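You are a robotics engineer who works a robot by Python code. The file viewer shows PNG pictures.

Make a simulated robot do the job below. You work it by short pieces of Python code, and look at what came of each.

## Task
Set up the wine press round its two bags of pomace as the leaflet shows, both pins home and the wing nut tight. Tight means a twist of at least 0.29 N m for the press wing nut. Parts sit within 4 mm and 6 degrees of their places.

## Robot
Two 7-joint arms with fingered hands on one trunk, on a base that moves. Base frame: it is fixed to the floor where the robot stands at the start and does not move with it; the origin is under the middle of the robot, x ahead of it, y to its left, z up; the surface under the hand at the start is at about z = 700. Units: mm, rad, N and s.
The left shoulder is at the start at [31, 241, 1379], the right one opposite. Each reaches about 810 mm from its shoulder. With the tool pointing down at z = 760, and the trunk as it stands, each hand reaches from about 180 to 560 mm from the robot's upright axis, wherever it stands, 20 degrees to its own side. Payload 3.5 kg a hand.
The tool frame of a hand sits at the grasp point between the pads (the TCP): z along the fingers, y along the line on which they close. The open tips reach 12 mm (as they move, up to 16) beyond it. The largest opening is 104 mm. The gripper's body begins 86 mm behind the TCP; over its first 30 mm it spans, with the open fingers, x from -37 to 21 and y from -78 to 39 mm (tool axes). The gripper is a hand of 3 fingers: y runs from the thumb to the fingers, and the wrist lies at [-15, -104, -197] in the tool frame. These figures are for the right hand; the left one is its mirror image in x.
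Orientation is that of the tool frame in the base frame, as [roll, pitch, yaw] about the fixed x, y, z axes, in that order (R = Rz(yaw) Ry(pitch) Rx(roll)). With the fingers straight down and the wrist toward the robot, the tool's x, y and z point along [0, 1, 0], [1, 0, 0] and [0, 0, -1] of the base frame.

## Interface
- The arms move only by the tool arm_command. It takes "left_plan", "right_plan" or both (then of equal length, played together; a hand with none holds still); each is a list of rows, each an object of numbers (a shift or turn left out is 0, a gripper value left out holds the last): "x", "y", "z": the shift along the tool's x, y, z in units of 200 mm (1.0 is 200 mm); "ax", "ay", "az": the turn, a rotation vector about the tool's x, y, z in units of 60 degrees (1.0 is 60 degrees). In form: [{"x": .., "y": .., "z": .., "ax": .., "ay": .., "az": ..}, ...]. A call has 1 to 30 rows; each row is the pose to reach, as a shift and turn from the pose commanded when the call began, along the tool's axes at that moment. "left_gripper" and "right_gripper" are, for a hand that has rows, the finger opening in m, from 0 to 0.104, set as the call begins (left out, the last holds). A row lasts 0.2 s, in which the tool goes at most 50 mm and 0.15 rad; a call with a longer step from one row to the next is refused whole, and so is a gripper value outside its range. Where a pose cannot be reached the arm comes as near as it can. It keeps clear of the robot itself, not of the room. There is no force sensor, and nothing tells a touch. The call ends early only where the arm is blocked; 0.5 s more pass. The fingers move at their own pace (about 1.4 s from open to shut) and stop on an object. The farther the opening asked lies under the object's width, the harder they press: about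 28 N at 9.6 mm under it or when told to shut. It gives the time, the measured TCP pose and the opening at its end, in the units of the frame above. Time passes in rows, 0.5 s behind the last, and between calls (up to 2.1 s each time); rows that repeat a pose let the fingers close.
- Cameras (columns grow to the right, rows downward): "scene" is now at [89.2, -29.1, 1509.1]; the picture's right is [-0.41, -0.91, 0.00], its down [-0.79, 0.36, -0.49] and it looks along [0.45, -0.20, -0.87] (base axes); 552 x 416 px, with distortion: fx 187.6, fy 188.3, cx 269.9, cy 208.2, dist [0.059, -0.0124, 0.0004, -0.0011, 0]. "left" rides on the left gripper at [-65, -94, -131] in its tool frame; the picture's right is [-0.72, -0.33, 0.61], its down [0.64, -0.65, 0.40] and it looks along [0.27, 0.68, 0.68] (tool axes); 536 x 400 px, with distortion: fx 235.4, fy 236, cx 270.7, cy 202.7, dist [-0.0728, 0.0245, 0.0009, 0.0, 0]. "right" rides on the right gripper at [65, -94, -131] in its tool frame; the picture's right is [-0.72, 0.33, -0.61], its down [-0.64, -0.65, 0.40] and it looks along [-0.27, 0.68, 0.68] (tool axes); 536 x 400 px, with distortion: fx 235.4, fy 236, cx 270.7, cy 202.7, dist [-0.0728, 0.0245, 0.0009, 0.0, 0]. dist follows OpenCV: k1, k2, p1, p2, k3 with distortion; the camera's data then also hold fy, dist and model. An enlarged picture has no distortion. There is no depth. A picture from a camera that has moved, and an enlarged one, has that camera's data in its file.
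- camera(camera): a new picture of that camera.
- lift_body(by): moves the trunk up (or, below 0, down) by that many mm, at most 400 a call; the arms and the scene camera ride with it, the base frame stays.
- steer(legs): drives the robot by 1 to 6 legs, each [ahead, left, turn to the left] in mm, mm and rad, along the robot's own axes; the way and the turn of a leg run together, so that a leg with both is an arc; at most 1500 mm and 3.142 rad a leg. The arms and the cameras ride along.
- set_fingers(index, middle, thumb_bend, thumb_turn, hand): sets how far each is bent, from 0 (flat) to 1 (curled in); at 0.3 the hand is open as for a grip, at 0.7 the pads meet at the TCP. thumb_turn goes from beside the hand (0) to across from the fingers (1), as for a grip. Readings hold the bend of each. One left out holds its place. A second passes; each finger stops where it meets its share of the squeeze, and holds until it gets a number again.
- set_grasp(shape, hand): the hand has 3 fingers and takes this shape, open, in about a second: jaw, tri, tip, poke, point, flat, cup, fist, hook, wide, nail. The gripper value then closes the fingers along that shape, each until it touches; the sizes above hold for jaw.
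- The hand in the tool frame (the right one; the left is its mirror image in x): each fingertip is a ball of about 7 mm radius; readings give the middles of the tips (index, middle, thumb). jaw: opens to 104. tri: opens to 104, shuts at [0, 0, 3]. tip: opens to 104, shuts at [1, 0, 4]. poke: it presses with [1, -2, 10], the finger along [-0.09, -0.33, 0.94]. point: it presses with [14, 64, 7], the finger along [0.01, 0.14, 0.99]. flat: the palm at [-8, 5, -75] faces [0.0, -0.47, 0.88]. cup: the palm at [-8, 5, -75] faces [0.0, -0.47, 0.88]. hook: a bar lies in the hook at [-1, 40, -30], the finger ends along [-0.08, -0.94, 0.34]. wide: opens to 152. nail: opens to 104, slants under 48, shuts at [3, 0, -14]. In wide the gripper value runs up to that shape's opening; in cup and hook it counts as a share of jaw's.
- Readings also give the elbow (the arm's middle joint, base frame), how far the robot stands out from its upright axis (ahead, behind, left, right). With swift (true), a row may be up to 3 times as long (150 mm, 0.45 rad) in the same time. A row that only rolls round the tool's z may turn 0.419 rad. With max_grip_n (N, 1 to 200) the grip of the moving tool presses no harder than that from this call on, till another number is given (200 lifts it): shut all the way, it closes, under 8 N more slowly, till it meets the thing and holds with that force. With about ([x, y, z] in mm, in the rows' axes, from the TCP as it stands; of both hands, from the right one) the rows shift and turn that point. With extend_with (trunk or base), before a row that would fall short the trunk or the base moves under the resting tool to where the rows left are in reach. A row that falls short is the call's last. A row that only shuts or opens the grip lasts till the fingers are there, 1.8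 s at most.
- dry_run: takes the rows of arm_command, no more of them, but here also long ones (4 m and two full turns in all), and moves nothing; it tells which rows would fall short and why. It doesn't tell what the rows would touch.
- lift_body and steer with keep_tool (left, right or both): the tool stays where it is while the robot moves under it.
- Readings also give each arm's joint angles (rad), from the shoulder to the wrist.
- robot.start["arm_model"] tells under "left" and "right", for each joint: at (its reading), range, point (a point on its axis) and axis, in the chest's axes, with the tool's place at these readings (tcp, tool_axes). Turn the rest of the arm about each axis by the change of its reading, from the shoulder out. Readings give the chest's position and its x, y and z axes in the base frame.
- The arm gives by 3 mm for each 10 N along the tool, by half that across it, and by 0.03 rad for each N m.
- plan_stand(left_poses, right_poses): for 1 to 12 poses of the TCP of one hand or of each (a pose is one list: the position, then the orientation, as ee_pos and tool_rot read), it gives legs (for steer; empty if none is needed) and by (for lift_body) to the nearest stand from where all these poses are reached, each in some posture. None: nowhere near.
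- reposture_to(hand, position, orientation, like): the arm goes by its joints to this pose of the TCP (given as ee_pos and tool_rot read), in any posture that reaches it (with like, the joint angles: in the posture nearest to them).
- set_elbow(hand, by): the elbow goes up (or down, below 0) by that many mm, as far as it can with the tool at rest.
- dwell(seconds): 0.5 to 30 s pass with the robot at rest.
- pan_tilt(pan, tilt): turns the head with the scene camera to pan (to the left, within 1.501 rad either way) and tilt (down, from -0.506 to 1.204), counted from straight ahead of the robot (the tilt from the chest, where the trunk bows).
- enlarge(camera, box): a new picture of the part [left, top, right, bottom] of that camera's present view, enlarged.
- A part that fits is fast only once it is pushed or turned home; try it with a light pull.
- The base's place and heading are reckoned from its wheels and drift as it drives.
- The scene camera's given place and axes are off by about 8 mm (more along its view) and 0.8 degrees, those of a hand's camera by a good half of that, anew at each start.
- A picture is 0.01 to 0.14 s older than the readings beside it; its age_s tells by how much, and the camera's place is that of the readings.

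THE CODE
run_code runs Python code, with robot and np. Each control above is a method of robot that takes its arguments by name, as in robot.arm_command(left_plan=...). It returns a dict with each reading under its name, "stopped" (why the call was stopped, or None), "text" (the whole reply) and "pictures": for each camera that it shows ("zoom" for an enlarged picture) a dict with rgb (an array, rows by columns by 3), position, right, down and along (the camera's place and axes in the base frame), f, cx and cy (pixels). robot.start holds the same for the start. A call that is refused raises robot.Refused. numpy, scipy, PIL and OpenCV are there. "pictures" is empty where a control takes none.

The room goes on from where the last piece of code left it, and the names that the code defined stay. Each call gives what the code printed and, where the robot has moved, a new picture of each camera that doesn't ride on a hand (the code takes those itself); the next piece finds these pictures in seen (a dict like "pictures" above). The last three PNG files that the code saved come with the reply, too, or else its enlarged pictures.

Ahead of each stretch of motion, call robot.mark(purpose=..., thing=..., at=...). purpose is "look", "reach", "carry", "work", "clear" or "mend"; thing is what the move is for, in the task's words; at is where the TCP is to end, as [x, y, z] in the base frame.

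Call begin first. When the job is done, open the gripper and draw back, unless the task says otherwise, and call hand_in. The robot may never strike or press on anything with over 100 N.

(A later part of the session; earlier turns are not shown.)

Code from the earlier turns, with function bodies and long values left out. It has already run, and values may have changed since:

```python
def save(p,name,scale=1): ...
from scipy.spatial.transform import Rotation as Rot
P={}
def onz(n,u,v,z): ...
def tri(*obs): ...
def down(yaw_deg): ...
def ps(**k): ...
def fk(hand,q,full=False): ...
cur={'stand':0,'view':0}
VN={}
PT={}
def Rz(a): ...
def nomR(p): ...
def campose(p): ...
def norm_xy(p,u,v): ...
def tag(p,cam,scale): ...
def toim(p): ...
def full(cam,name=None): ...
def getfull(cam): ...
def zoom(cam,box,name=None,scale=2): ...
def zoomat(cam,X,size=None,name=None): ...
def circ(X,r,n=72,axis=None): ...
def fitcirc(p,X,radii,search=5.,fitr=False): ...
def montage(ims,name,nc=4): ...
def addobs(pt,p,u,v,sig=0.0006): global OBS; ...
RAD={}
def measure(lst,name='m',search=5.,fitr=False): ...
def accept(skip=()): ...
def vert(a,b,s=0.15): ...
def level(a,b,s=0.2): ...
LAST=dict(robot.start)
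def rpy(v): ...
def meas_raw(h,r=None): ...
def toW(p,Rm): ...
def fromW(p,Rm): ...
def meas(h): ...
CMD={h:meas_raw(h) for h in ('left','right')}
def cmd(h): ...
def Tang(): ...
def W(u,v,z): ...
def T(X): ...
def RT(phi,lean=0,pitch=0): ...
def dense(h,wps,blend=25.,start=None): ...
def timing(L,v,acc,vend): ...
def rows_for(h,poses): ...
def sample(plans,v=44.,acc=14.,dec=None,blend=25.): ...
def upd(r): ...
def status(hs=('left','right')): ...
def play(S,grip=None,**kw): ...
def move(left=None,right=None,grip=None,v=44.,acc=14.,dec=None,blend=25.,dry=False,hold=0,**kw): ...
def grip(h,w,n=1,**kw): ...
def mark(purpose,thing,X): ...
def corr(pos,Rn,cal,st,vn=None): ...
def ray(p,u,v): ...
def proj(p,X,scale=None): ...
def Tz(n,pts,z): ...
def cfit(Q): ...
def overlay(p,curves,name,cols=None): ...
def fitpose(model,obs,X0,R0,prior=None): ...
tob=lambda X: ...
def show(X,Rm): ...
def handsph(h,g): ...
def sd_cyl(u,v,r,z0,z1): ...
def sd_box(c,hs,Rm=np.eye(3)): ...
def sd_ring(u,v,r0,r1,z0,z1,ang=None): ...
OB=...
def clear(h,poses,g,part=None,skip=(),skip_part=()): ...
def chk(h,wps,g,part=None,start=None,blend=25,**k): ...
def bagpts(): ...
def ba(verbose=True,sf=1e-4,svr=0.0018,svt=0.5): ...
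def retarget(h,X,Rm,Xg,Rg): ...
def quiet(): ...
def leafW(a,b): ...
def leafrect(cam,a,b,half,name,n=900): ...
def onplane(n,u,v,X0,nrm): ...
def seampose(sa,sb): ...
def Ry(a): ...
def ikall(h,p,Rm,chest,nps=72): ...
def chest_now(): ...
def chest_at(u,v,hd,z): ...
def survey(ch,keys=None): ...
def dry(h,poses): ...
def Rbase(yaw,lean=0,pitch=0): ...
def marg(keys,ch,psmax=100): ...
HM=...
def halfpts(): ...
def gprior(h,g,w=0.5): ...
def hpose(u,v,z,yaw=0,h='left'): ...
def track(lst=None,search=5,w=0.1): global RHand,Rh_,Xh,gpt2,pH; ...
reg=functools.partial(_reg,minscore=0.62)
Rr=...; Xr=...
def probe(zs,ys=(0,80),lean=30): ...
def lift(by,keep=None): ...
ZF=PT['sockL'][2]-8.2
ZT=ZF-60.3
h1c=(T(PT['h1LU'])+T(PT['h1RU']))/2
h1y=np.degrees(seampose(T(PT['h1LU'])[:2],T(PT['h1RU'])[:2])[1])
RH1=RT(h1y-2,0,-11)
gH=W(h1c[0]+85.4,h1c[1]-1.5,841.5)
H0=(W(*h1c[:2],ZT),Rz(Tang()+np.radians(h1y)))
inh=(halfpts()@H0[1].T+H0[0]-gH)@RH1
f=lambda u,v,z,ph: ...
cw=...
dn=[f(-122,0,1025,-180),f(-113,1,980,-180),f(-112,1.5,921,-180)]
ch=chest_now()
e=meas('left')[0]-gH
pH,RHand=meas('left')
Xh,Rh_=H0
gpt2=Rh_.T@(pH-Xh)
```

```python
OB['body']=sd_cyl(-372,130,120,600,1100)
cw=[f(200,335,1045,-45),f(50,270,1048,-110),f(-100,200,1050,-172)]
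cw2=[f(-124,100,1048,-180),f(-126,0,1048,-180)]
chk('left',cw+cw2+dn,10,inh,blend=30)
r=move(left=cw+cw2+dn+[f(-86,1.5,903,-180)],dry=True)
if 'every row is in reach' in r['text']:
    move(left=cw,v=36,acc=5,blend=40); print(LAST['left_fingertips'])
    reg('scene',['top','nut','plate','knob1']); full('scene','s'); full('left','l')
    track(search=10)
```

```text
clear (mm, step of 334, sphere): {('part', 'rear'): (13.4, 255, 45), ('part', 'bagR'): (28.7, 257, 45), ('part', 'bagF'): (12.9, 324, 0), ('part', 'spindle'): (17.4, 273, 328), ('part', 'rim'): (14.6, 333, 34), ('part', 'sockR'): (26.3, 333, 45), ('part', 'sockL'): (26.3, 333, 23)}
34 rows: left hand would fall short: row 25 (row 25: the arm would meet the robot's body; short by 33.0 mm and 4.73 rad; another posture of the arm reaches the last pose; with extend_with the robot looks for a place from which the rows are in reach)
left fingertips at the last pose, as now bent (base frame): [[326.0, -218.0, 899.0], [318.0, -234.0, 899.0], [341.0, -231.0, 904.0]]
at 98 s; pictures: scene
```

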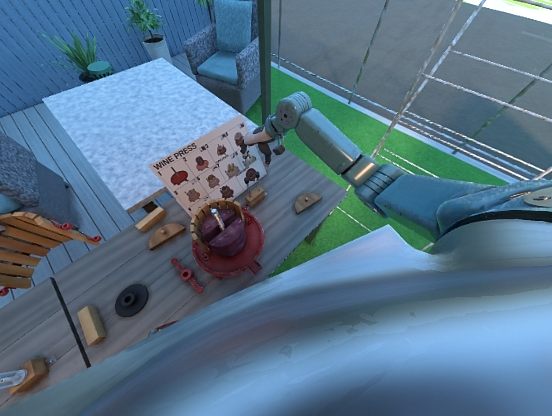

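```python
def rows_for(h,poses):
    p0,R0=CMD[h]; out=[]; prev=np.zeros(3)
    for p,Rm in poses:
        p,Rm=fromW(p,Rm); d=R0.T@(p-p0)/200; a=Rot.from_matrix(R0.T@Rm).as_rotvec(); n=np.linalg.norm(a)
        if n>1e-6:
            a=min([a*(1+k*2*np.pi/n) for k in (-1,0,1)],key=lambda b:np.linalg.norm(b-prev))
        prev=a; a=a/(np.pi/3)
        out.append(dict(x=float(d[0]),y=float(d[1]),z=float(d[2]),ax=float(a[0]),ay=float(a[1]),az=float(a[2])))
    return out
r=move(left=cw+cw2+dn+[f(-86,1.5,903,-180)],dry=True)
if 'every row is in reach' in r['text']:
    move(left=cw,v=36,acc=5,blend=40); print(LAST['left_fingertips'])
    reg('scene',['top','nut','plate','knob1']); full('scene','s'); full('left','l')
    track(search=10)
```

```text
34 rows: every row is in reach
left fingertips at the last pose, as now bent (base frame): [[326.0, -218.0, 899.0], [318.0, -234.0, 899.0], [341.0, -231.0, 904.0]]
EXTRA {"left joints allow a turn about the tool's z of": [2.269, -0.698]}
EXTRA {"left joints allow a turn about the tool's z of": [1.745, -0.698]}
t 105.7 rows 35
left T [-101.1  199.3 1050.3] err [-1.1 -0.7  0.3] [-0.2   0.29  0.07] grip 4.6 q [ 0.87  0.78 -1.04  2.33  1.61 -1.74 -1.23] elbow T [ -22.  462. 1188.]
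[[-5.9, 10.0, 5.0], [11.1, 8.8, 4.2], [-0.4, -10.8, 3.2]]
  weak scene nut 0.51
  weak scene plate 0.27
  weak scene knob1 0.42
reg scene [('top', [-0.2, 0.0])] res 0.0
fit rms 1.03
part T [-19.1 212.8 917.2] rpy [  -2.8   -0.5 -169.9]
TCP in half [ 84.22  -7.55 132.11] lowest 150.2 lugs {'RU': [-35.1, 309.3, 1044.8], 'RL': [-36.6, 313.5, 955.2], 'LU': [1.3, 104.3, 1045.2], 'LL': [-0.3, 108.5, 955.4]}
at 106 s; pictures: scene, s.png, l.png, m.png
```

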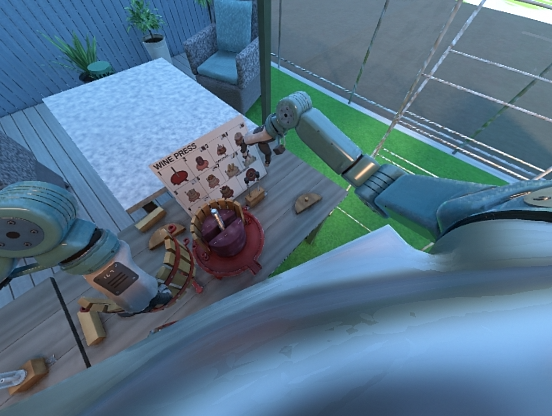

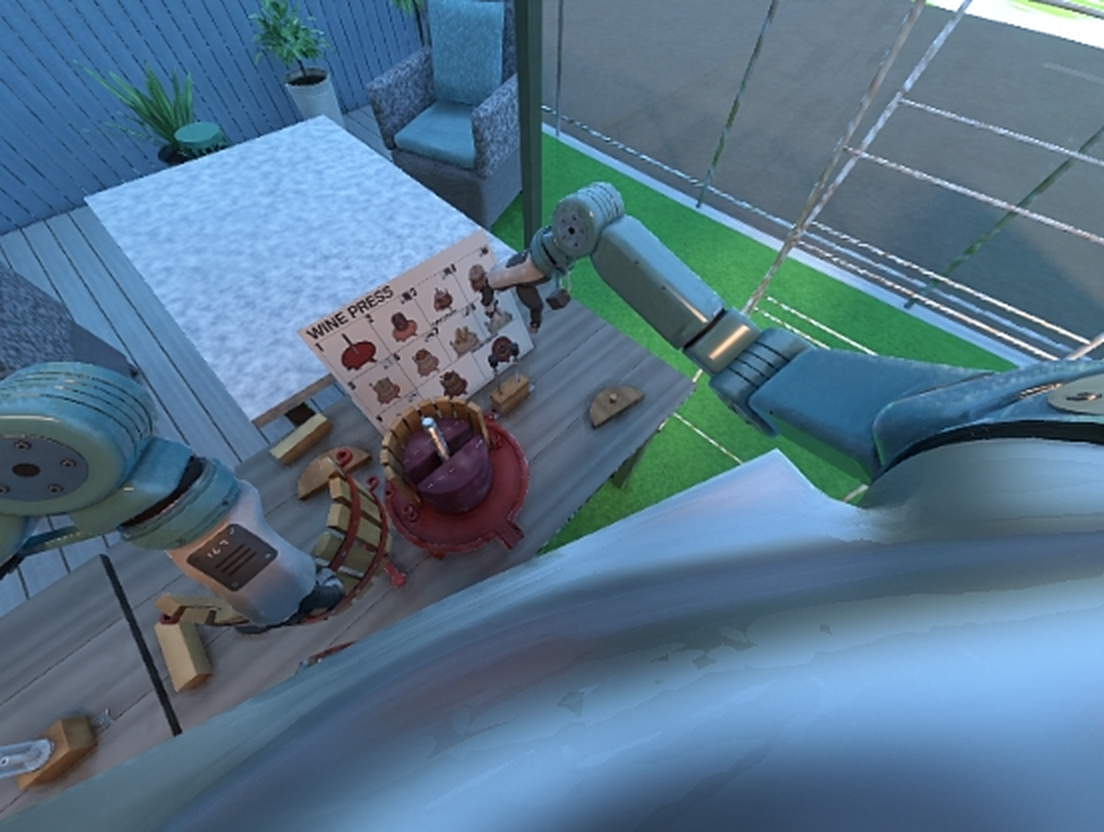

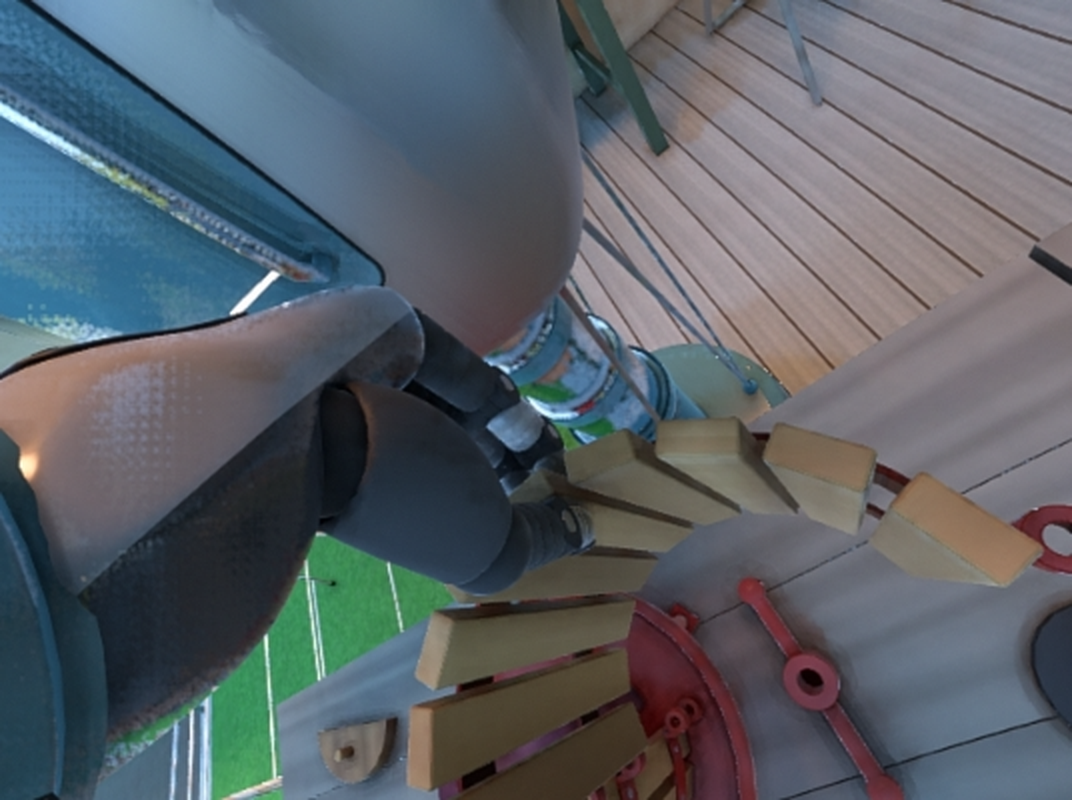

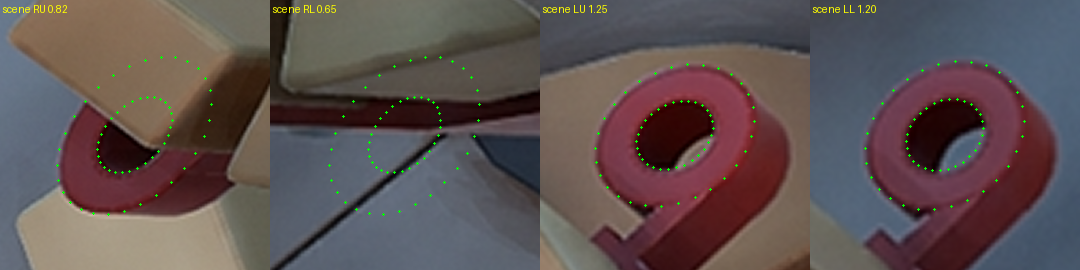

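```python
gpt2=np.array([85.8,-2.,140.5])
Xh=pH-Rz(Tang()+np.radians(-170))@gpt2; Rh_=Rz(Tang()+np.radians(-170))
track([('scene','RU'),('scene','LU'),('scene','LL'),('left','RU')],search=8,w=0.3)
gpt2=Rh_.T@(pH-Xh); inh=(halfpts()@Rh_.T+Xh-pH)@RHand
hp=lambda u,v,z,dy=0:hpose(u,v,z,180+dy)
wps=[hp(-40,110,907),hp(-43,10,905),hp(-38,0,885),hp(-28,0,840),hp(-27,0,ZF+18)]
chk('left',wps,10,inh,blend=20); r=move(left=wps+[hp(0,0,ZF)],dry=True)
```

```text
weak left RU 0.45
fit rms 0.19
part T [-13.3 209.1 912.8] rpy [   0.1    0.6 -172.2]
TCP in half [ 86.76  -1.93 138.51] lowest 149.1 lugs {'RU': [-28.9, 312.2, 1035.1], 'RL': [-27.9, 312.1, 945.4], 'LU': [-0.6, 106.3, 1046.3], 'LL': [0.4, 106.2, 956.3]}
clear (mm, step of 81, sphere): {('part', 'rear'): (11.9, 5, 45), ('part', 'bagR'): (27.8, 8, 45), ('part', 'bagF'): (11.7, 80, 22), ('part', 'spindle'): (20.3, 23, 336), ('part', 'rim'): (15.5, 80, 34), ('part', 'sockR'): (24.8, 80, 45), ('part', 'sockL'): (24.3, 80, 23)}
11 rows: every row is in reach
left fingertips at the last pose, as now bent (base frame): [[325.0, -218.0, 897.0], [318.0, -234.0, 897.0], [341.0, -232.0, 901.0]]
at 106 s; pictures: scene, m.png
```

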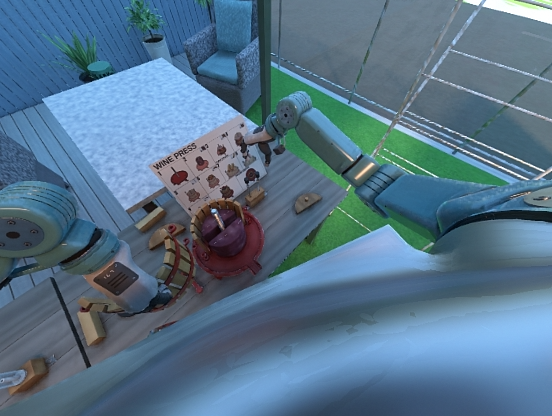

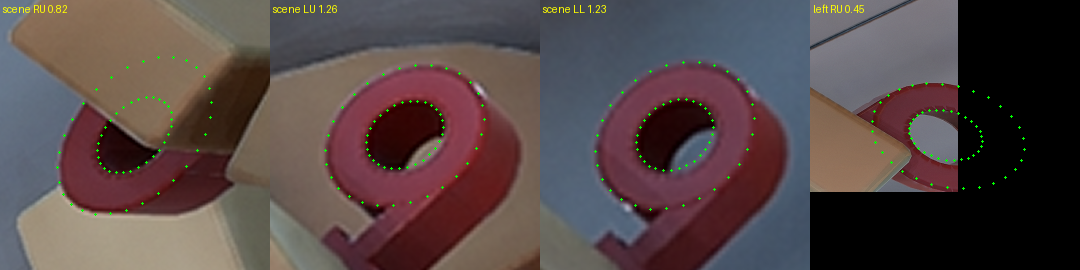

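```python
wps=[hp(-36,180,925,3),hp(-44,90,922),hp(-45,5,912),hp(-42,0,880),hp(-38,0,830),hp(-36,0,ZF+22)]
chk('left',wps,10,inh,blend=20); r=move(left=wps+[hp(0,0,ZF)],dry=True)
if 'every row is in reach' in r['text']:
    move(left=wps,v=24,acc=4,dec=3,blend=20); print(LAST['left_fingertips'])
    reg('scene',['nut','plate','knob1']); zoomat('scene',W(-10,0,850),340,'b'); full('right','r')
    track([('scene',k) for k in HM]+[('right','LU'),('right','LL')],search=6,w=0.1)
```

```text
clear (mm, step of 85, sphere): {('part', 'rear'): (21.2, 3, 45), ('part', 'spindle'): (23.1, 26, 336), ('part', 'bagF'): (15.2, 84, 22), ('part', 'rim'): (10.1, 84, 34)}
12 rows: every row is in reach
left fingertips at the last pose, as now bent (base frame): [[325.0, -218.0, 897.0], [318.0, -234.0, 897.0], [341.0, -232.0, 901.0]]
EXTRA {"left joints allow a turn about the tool's z of": [2.269, -1.92]}
t 109.9 rows 20
left T [-123.     2.4  923.9] err [-1.4 -0.1  1.1] [-0.22  0.08  0.12] grip 4.6 q [ 0.95  0.11 -1.45  1.52  1.38 -1.51 -1.46] elbow T [ -34.  263. 1154.]
[[-6.4, 8.8, 4.4], [11.1, 8.8, 4.2], [-0.4, -10.8, 3.2]]
  weak scene knob1 0.19
reg scene [('nut', [-0.3, 0.3]), ('plate', [-0.1, 0.6])] res 0.4
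fit rms 0.77
part T [-38.1   0.8 783.6] rpy [ -0.5  -1.4 179.6]
TCP in half [ 88.16  -2.24 138.21] lowest 20.3 lugs {'RU': [-34.5, 103.6, 907.2], 'RL': [-36.6, 104.4, 817.5], 'LU': [-35.8, -104.4, 915.9], 'LL': [-37.9, -103.6, 826.0]}
at 110 s; pictures: scene, b.png, r.png, m.png
```

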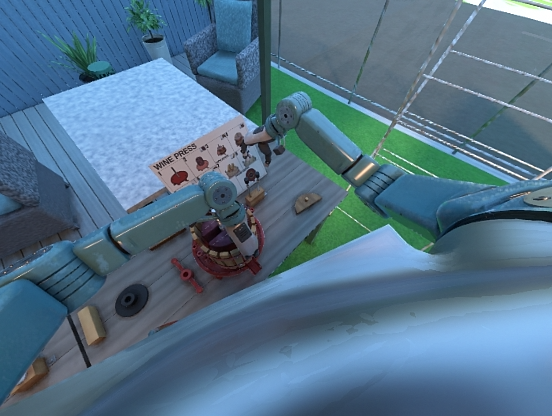

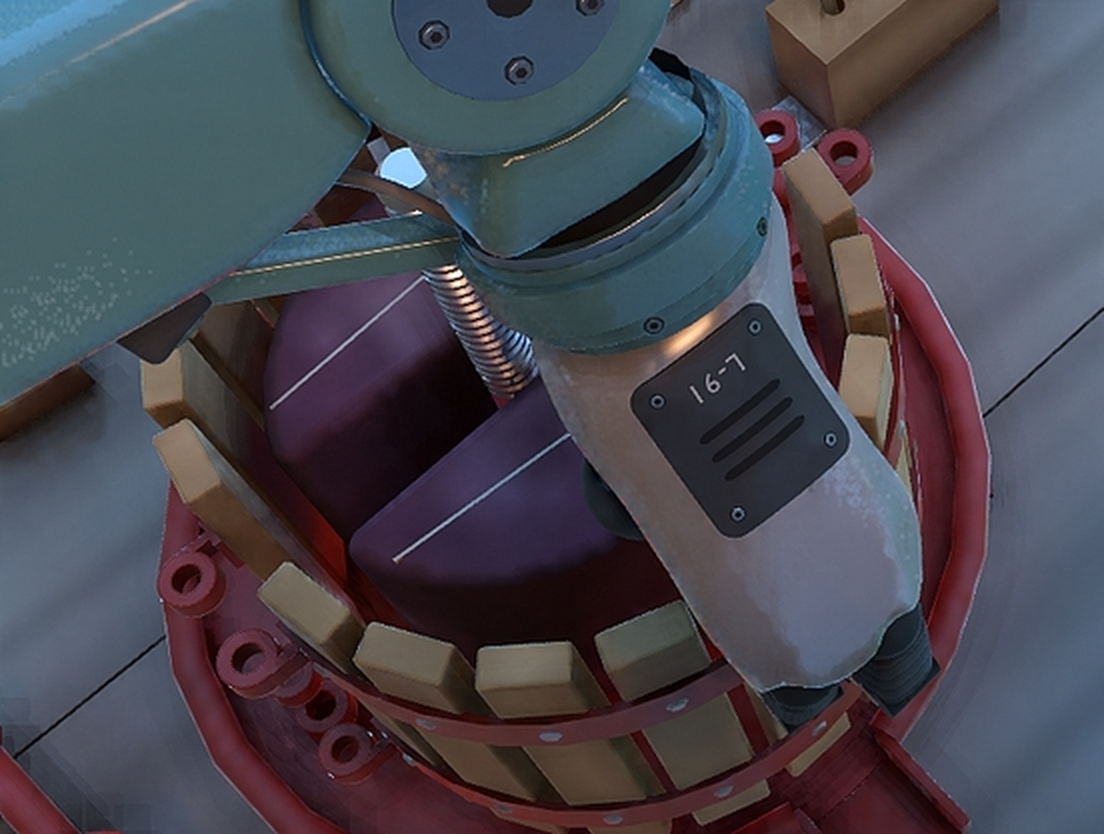

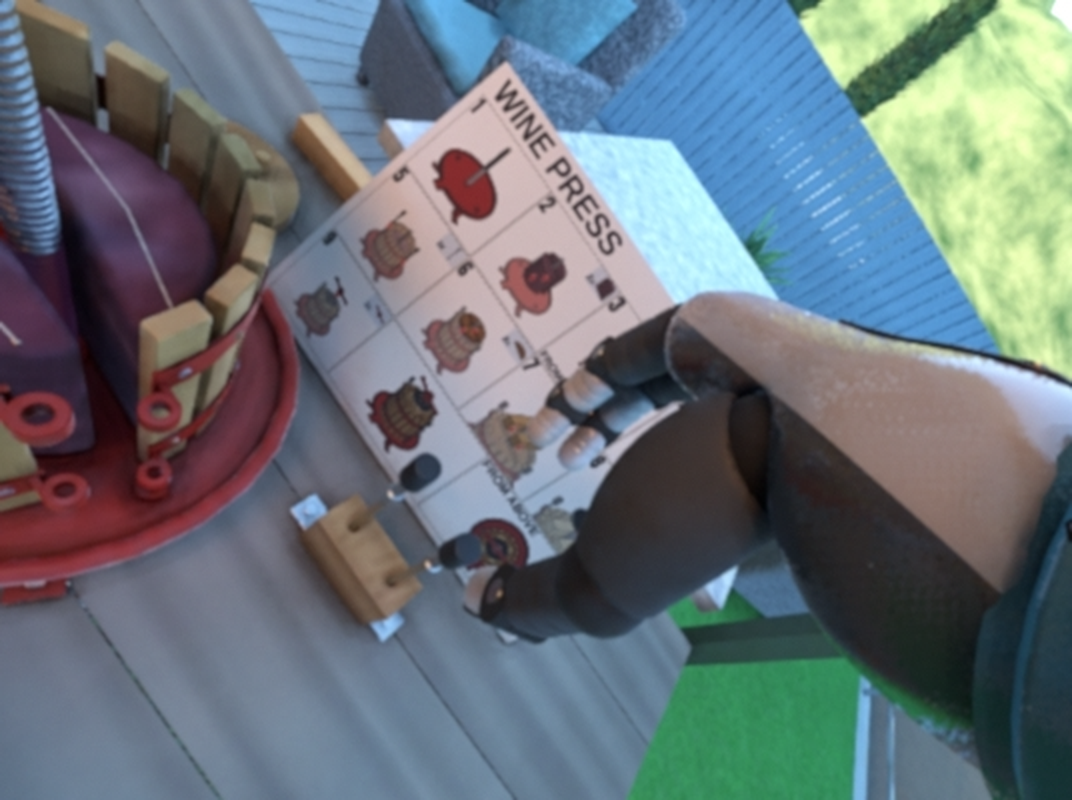

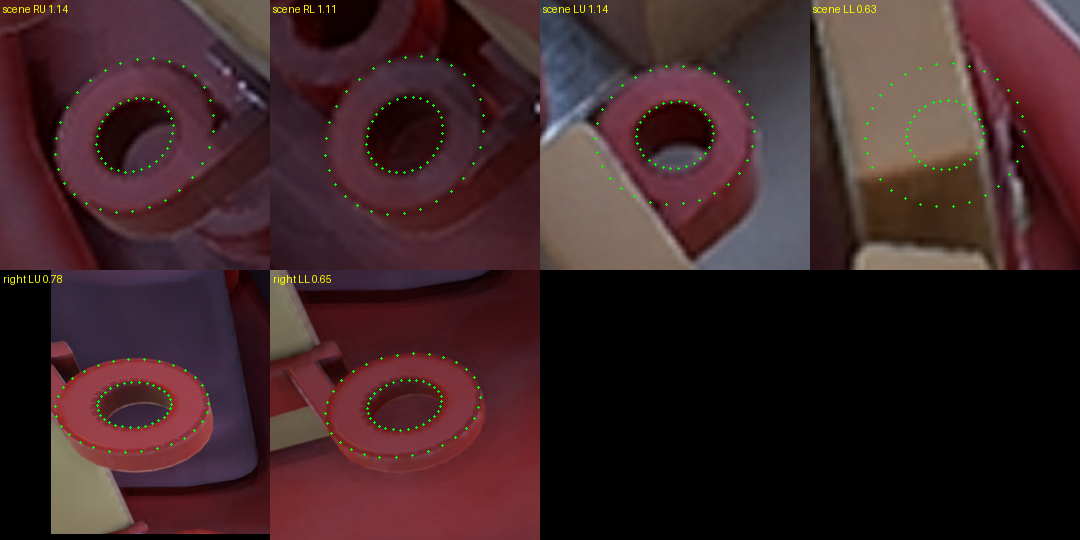

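```python
for k in HM: PT['r'+k]=Rr@HM[k]+Xr; RAD['r'+k]=[3.8,7.9]
reg('scene',['nut','plate','rLU','rRU']); reg('right',['rRU','rRL'])
FL=[('scene','RU'),('scene','RL'),('scene','LU'),('right','LU'),('right','LL')]
track(FL,search=3,w=0.05); gpt2=Rh_.T@(pH-Xh)
p=zoomat('right',PT['rRU']); overlay(p,[circ(PT['rRU'],7.9,40),circ(PT['rRU']-[0,0,8],7.9,40),circ(PT['rRU']-[0,0,10],7.9,40)],'a')
def hpr(u,v,z,roll=0,yaw=0,pitch=0):  # roll>0: the robot's-left end is lower
    return retarget('left',Xh,Rh_,W(u,v,z),Rz(Tang())@Rot.from_euler('xyz',[-roll,pitch,0],degrees=True).as_matrix()@Rz(np.radians(180+yaw)))
move(left=[hpr(-27,0,ZF+12),hpr(-24,0,ZF+1.2,0.4)],v=8,acc=3,dec=1.2,blend=5)
reg('scene',['nut','plate','rLU','rRU']); reg('right',['rRU','rRL']); track(FL,search=3,w=0.05)
```

```text
reg scene [('nut', [-0.3, 0.3]), ('plate', [-0.1, 0.6]), ('rLU', [-0.4, 0.2]), ('rRU', [-0.1, -0.0])] res 0.7
reg right [('rRU', [1.8, -0.8]), ('rRL', [2.3, -1.3])] res 0.4
weak right LL 0.62
fit rms 0.09
part T [-37.7   0.6 786.3] rpy [ -0.5  -0.5 179.9]
TCP in half [ 86.57  -2.87 136.75] lowest 22.9 lugs {'RU': [-36.3, 103.4, 909.9], 'RL': [-37.2, 104.2, 820.2], 'LU': [-36.8, -104.6, 918.6], 'LL': [-37.6, -103.8, 828.7]}
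EXTRA {"left joints allow a turn about the tool's z of": [2.269, -2.269]}
t 111.7 rows 7
left T [-109.9    3.3  899.7] err [-0.8 -0.6  0.3] [0.31 0.01 0.03] grip 4.6 q [ 0.93  0.12 -1.46  1.45  1.35 -1.47 -1.54] elbow T [ -37.  268. 1152.]
reg scene [('nut', [-0.3, 0.3]), ('plate', [-0.1, 0.6]), ('rLU', [-0.4, 0.2]), ('rRU', [-0.2, 0.1])] res 0.6
reg right [('rRU', [1.8, -0.8]), ('rRL', [2.3, -1.3])] res 0.4
fit rms 0.1
part T [-23.6   1.2 763.3] rpy [ -0.    0.2 179.8]
TCP in half [ 85.96  -2.02 136.7 ] lowest 0.4 lugs {'RU': [-23.7, 105.1, 886.0], 'RL': [-23.4, 105.1, 796.2], 'LU': [-24.3, -102.9, 896.4], 'LL': [-24.0, -102.8, 806.5]}
at 112 s; pictures: scene, a.png, m.png
```

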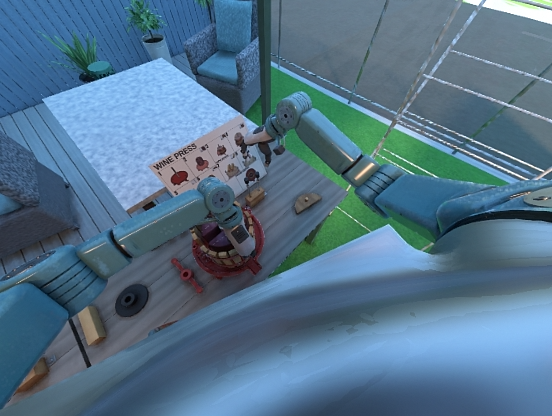

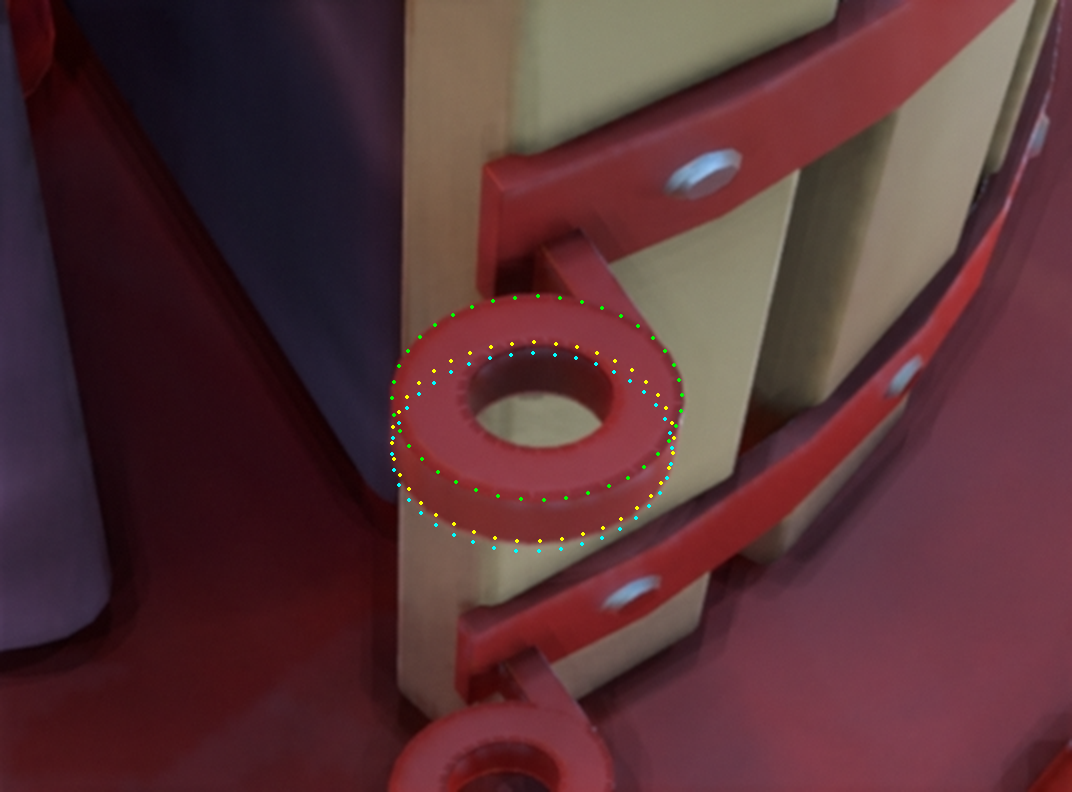

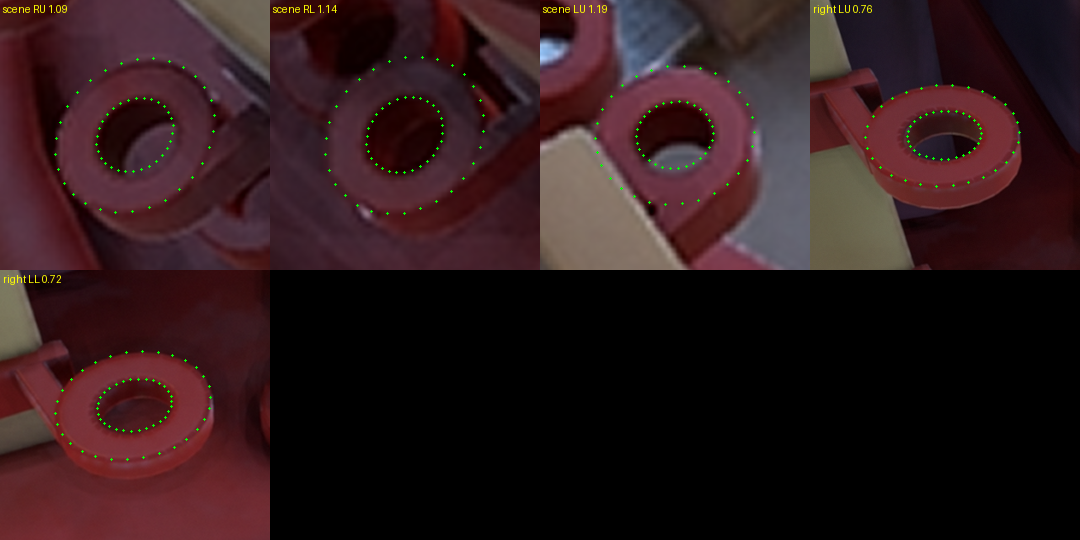

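```python
gpt2=Rh_.T@(pH-Xh)
move(left=[hpr(-18,-0.2,ZF+0.5,0.25),hpr(-0.3,-0.2,ZF+0.5,0.25)],v=6,acc=2,dec=1,blend=3)
reg('scene',['nut','plate','rLU']); reg('right',['sockR','rRU']) if False else None
VN[('right',cur['view'])]=VN[('right',cur['view']-1)]; print(P['r']['position'],getfull('right')['position'],getfull('right')['along'],P['r']['along'])
track(FL,search=3,w=0.05); zoomat('scene',W(0,104,850),110,'a'); zoomat('right',W(0,-104,850),90,'b')
```

```text
EXTRA {"left joints allow a turn about the tool's z of": [2.094, -2.443]}
t 113.4 rows 7
left T [-85.4   2.6 900.6] err [ 0.1 -0.4  1.1] [-0.13  0.2  -0.19] grip 4.6 q [ 0.95  0.12 -1.44  1.38  1.37 -1.47 -1.62] elbow T [ -35.  268. 1156.]
reg scene [('nut', [-0.3, 0.3]), ('plate', [-0.1, 0.6]), ('rLU', [-0.5, 0.3])] res 0.4
[ 294.8 -425.2 1122.5] [ 294.8 -425.2 1122.5] [ 0.69 -0.27 -0.68] [ 0.69 -0.27 -0.68]
fit rms 0.23
part T [  1.8   0.1 762.9] rpy [ -0.3  -0.2 178.5]
TCP in half [ 87.67  -0.84 137.39] lowest -0.1 lugs {'RU': [5.0, 103.4, 886.1], 'RL': [4.8, 103.8, 796.3], 'LU': [-0.6, -104.5, 895.7], 'LL': [-0.8, -104.1, 805.8]}
at 113 s; pictures: scene, m.png, a.png, b.png
```

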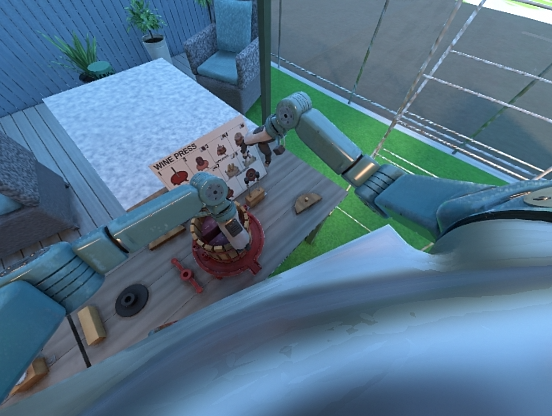

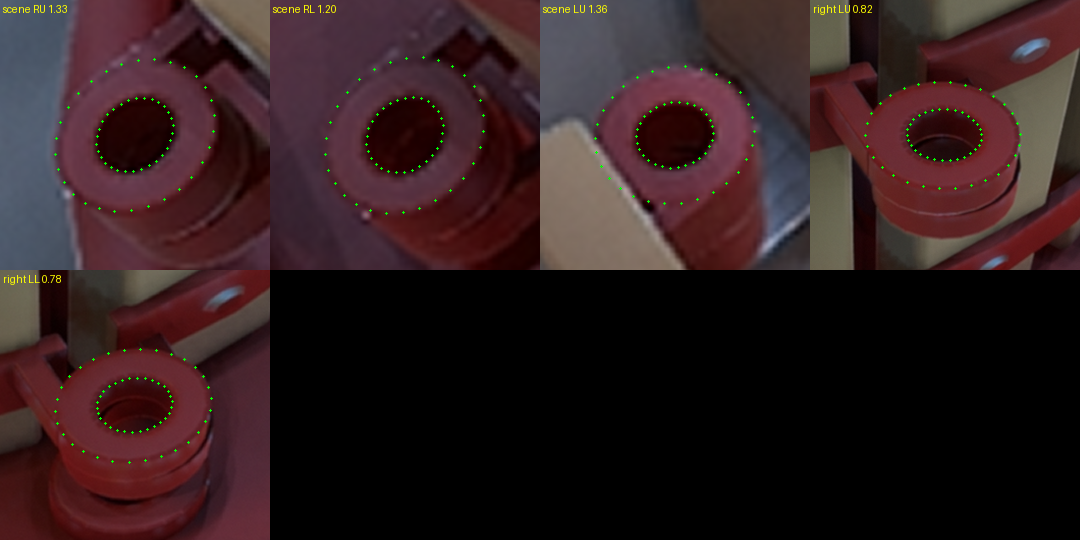

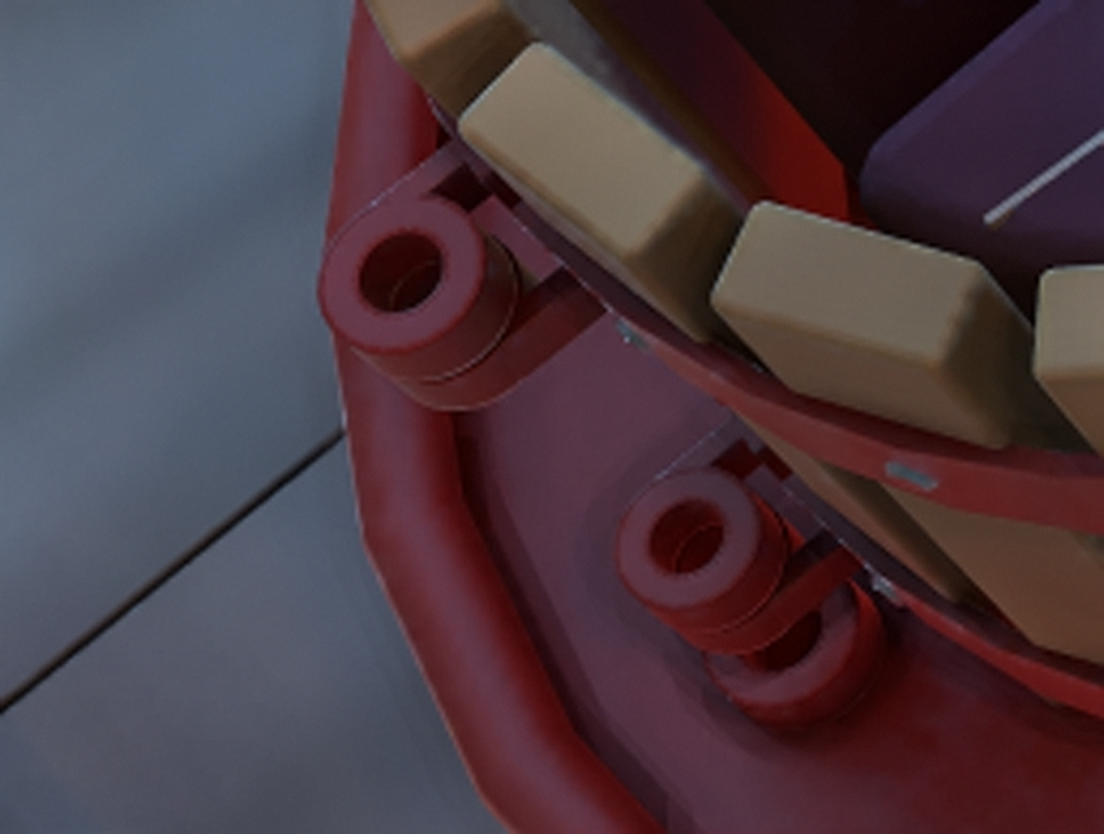

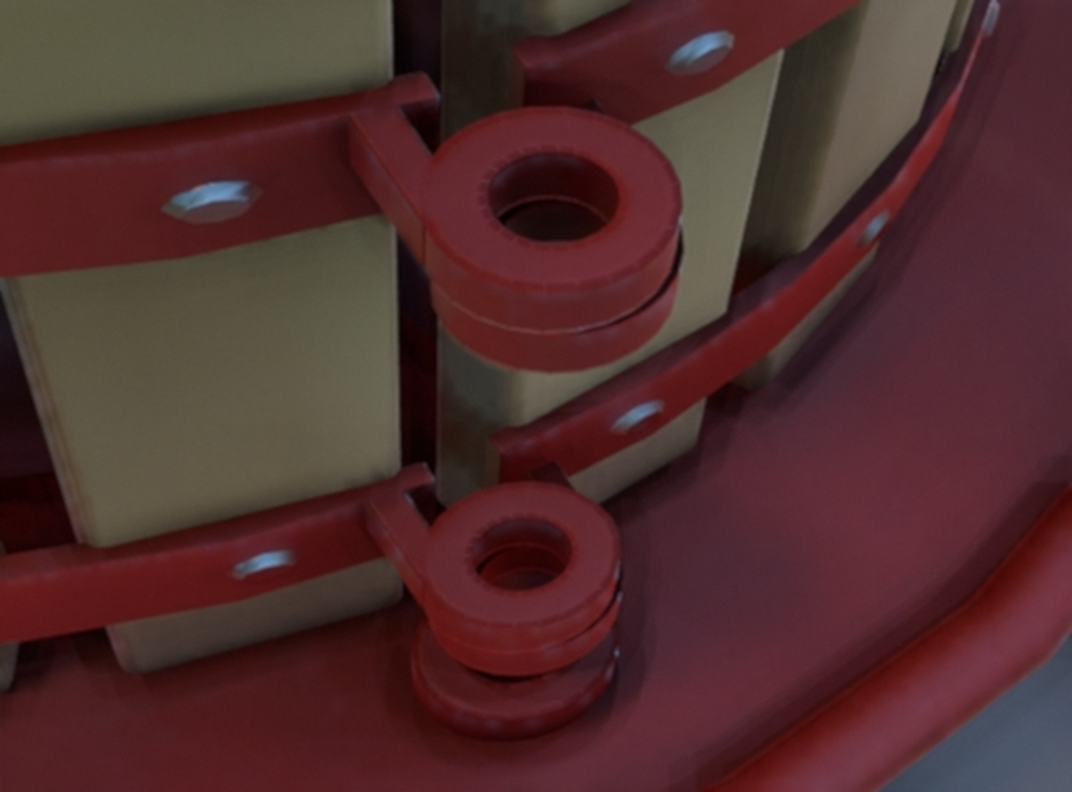

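```python
p=zoomat('scene',W(0,104,885),45); p['scale']=2
zt=ZF+HM['RU'][2]
overlay(p,[circ(PT['rLU'],7.9,40),circ(PT['rLU']-[0,0,8.3],7.9,40),circ(W(0,104,zt-8.3),7.9,60),circ(W(0,104,zt),3.8,30)],'a')
print([T(PT[k]) for k in ('rLU','rRU','rLL','rRL')])
# arc fit on the visible lower edge of the front lug
def arcfit(p,X,r,a0,a1,search=2.5):
    global circ
    c0=circ
    circ=lambda X,r,n=72,axis=None:np.array(X)+r*np.stack([np.cos(np.radians(np.linspace(a0,a1,n))+Tang()),np.sin(np.radians(np.linspace(a0,a1,n))+Tang()),np.zeros(n)],1)
    try: c,rr,sc,im,d=fitcirc(p,X,[r],search)
    finally: circ=c0
    o,dd=ray(p,*c); return T(o+dd*(X[2]-o[2])/dd[2]),sc,im
ims=[]
for z in (zt-8.3,ZF+HM['RL'][2]-8.3):
    X=W(0,104,z); p=zoomat('scene',X); q,sc,im=arcfit(p,X,7.9,95,175,1.5); print(q,sc); ims.append(im)
montage(ims,'m'); full('left','l')
```

```text
[array([  0.12, 103.5 , 895.91]), array([   0.26, -104.39,  884.91]), array([ -0.04, 103.65, 805.99]), array([   0.1 , -104.23,  795.17])]
[ -0.42 102.9  876.91] 0.8997826770726319
[ -0.64 102.1  787.17] 0.8993354813166666
at 113 s; pictures: a.png, m.png, l.png
```

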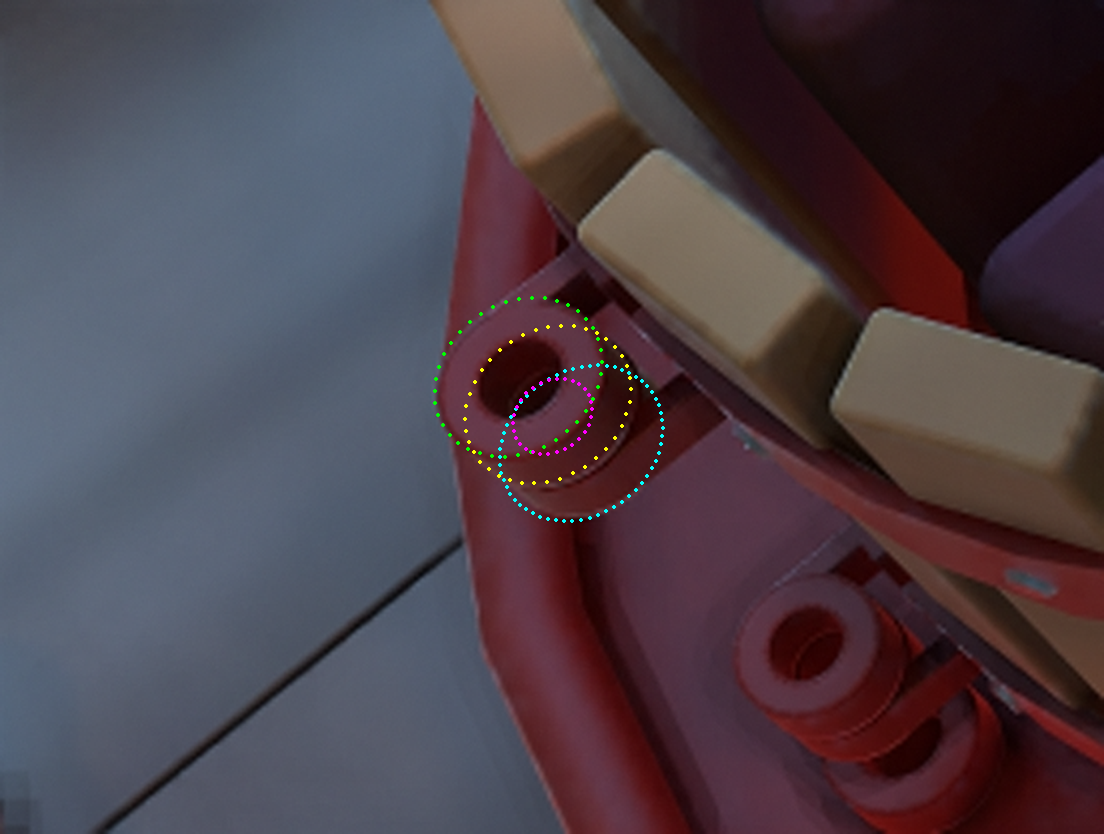

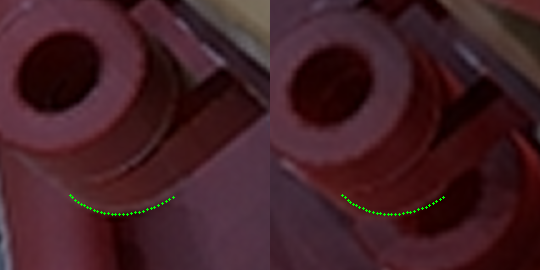

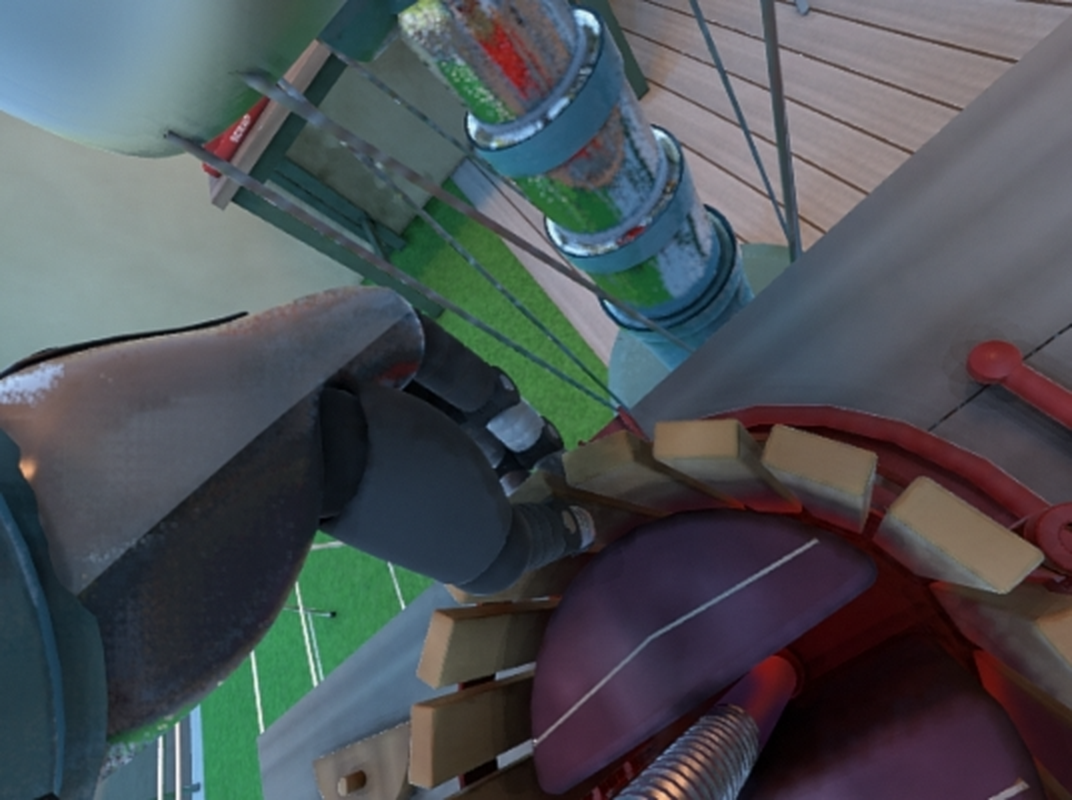

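```python
p0,R0=cmd('left'); du=Rz(Tang())@np.array([1,0,0.]); dv=Rz(Tang())@np.array([0,1,0.])
play({'left':[(p0+du*.6,R0),(p0+du*.6-[0,0,.8],R0),(p0+du*.6-[0,0,1.5],R0)]})
def lugcheck():
    reg('scene',['nut','plate','rLU','rLL'])
    ims=[]
    for cam,k,X in [('scene','front right upper',W(0,-104,ZF+HM['LU'][2])),('right','front right upper',W(0,-104,ZF+HM['LU'][2])),('right','front right lower',W(0,-104,ZF+HM['LL'][2])),('scene','rear left upper',PT['rLU'])]:
        p=zoomat(cam,X); c,rr,sc,im,d=fitcirc(p,X,[3.8,7.9],2.5); o,dd=ray(p,*c); print(cam,k,T(o+dd*(X[2]-o[2])/dd[2]),round(sc,2)); ims.append(im)
    X=W(0,104,zt-9); p=zoomat('scene',X); q,sc,im=arcfit(p,X,7.9,95,175,1.5); print('front left',q,sc); ims.append(im); montage(ims,'m')
VN[('right',cur['view'])]=VN[('right',cur['view']-1)]
lugcheck(); zoomat('scene',W(0,104,850),110,'a'); zoomat('right',W(0,-104,850),90,'b')
```

```text
EXTRA {"left joints allow a turn about the tool's z of": [2.094, -2.443]}
t 114.1 rows 3
left T [-85.3   2.5 900.5] err [-0.5 -0.5  2.5] [-0.24  0.2  -0.19] grip 4.6 q [ 0.95  0.12 -1.44  1.38  1.37 -1.47 -1.62] elbow T [ -35.  268. 1156.]
reg scene [('nut', [-0.4, 0.5]), ('plate', [-0.2, 0.7]), ('rLU', [-0.5, 0.2]), ('rLL', [-0.5, 0.1])] res 0.5
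scene front right upper [  -0.92 -104.69  895.85] 1.37
right front right upper [  -0.37 -104.52  895.85] 0.82
right front right lower [  -0.55 -104.4   805.93] 0.79
scene rear left upper [  0.1  103.61 895.91] 1.35
front left [  0.13 103.26 876.21] 0.9461795671765671
at 114 s; pictures: scene, m.png, a.png, b.png
```

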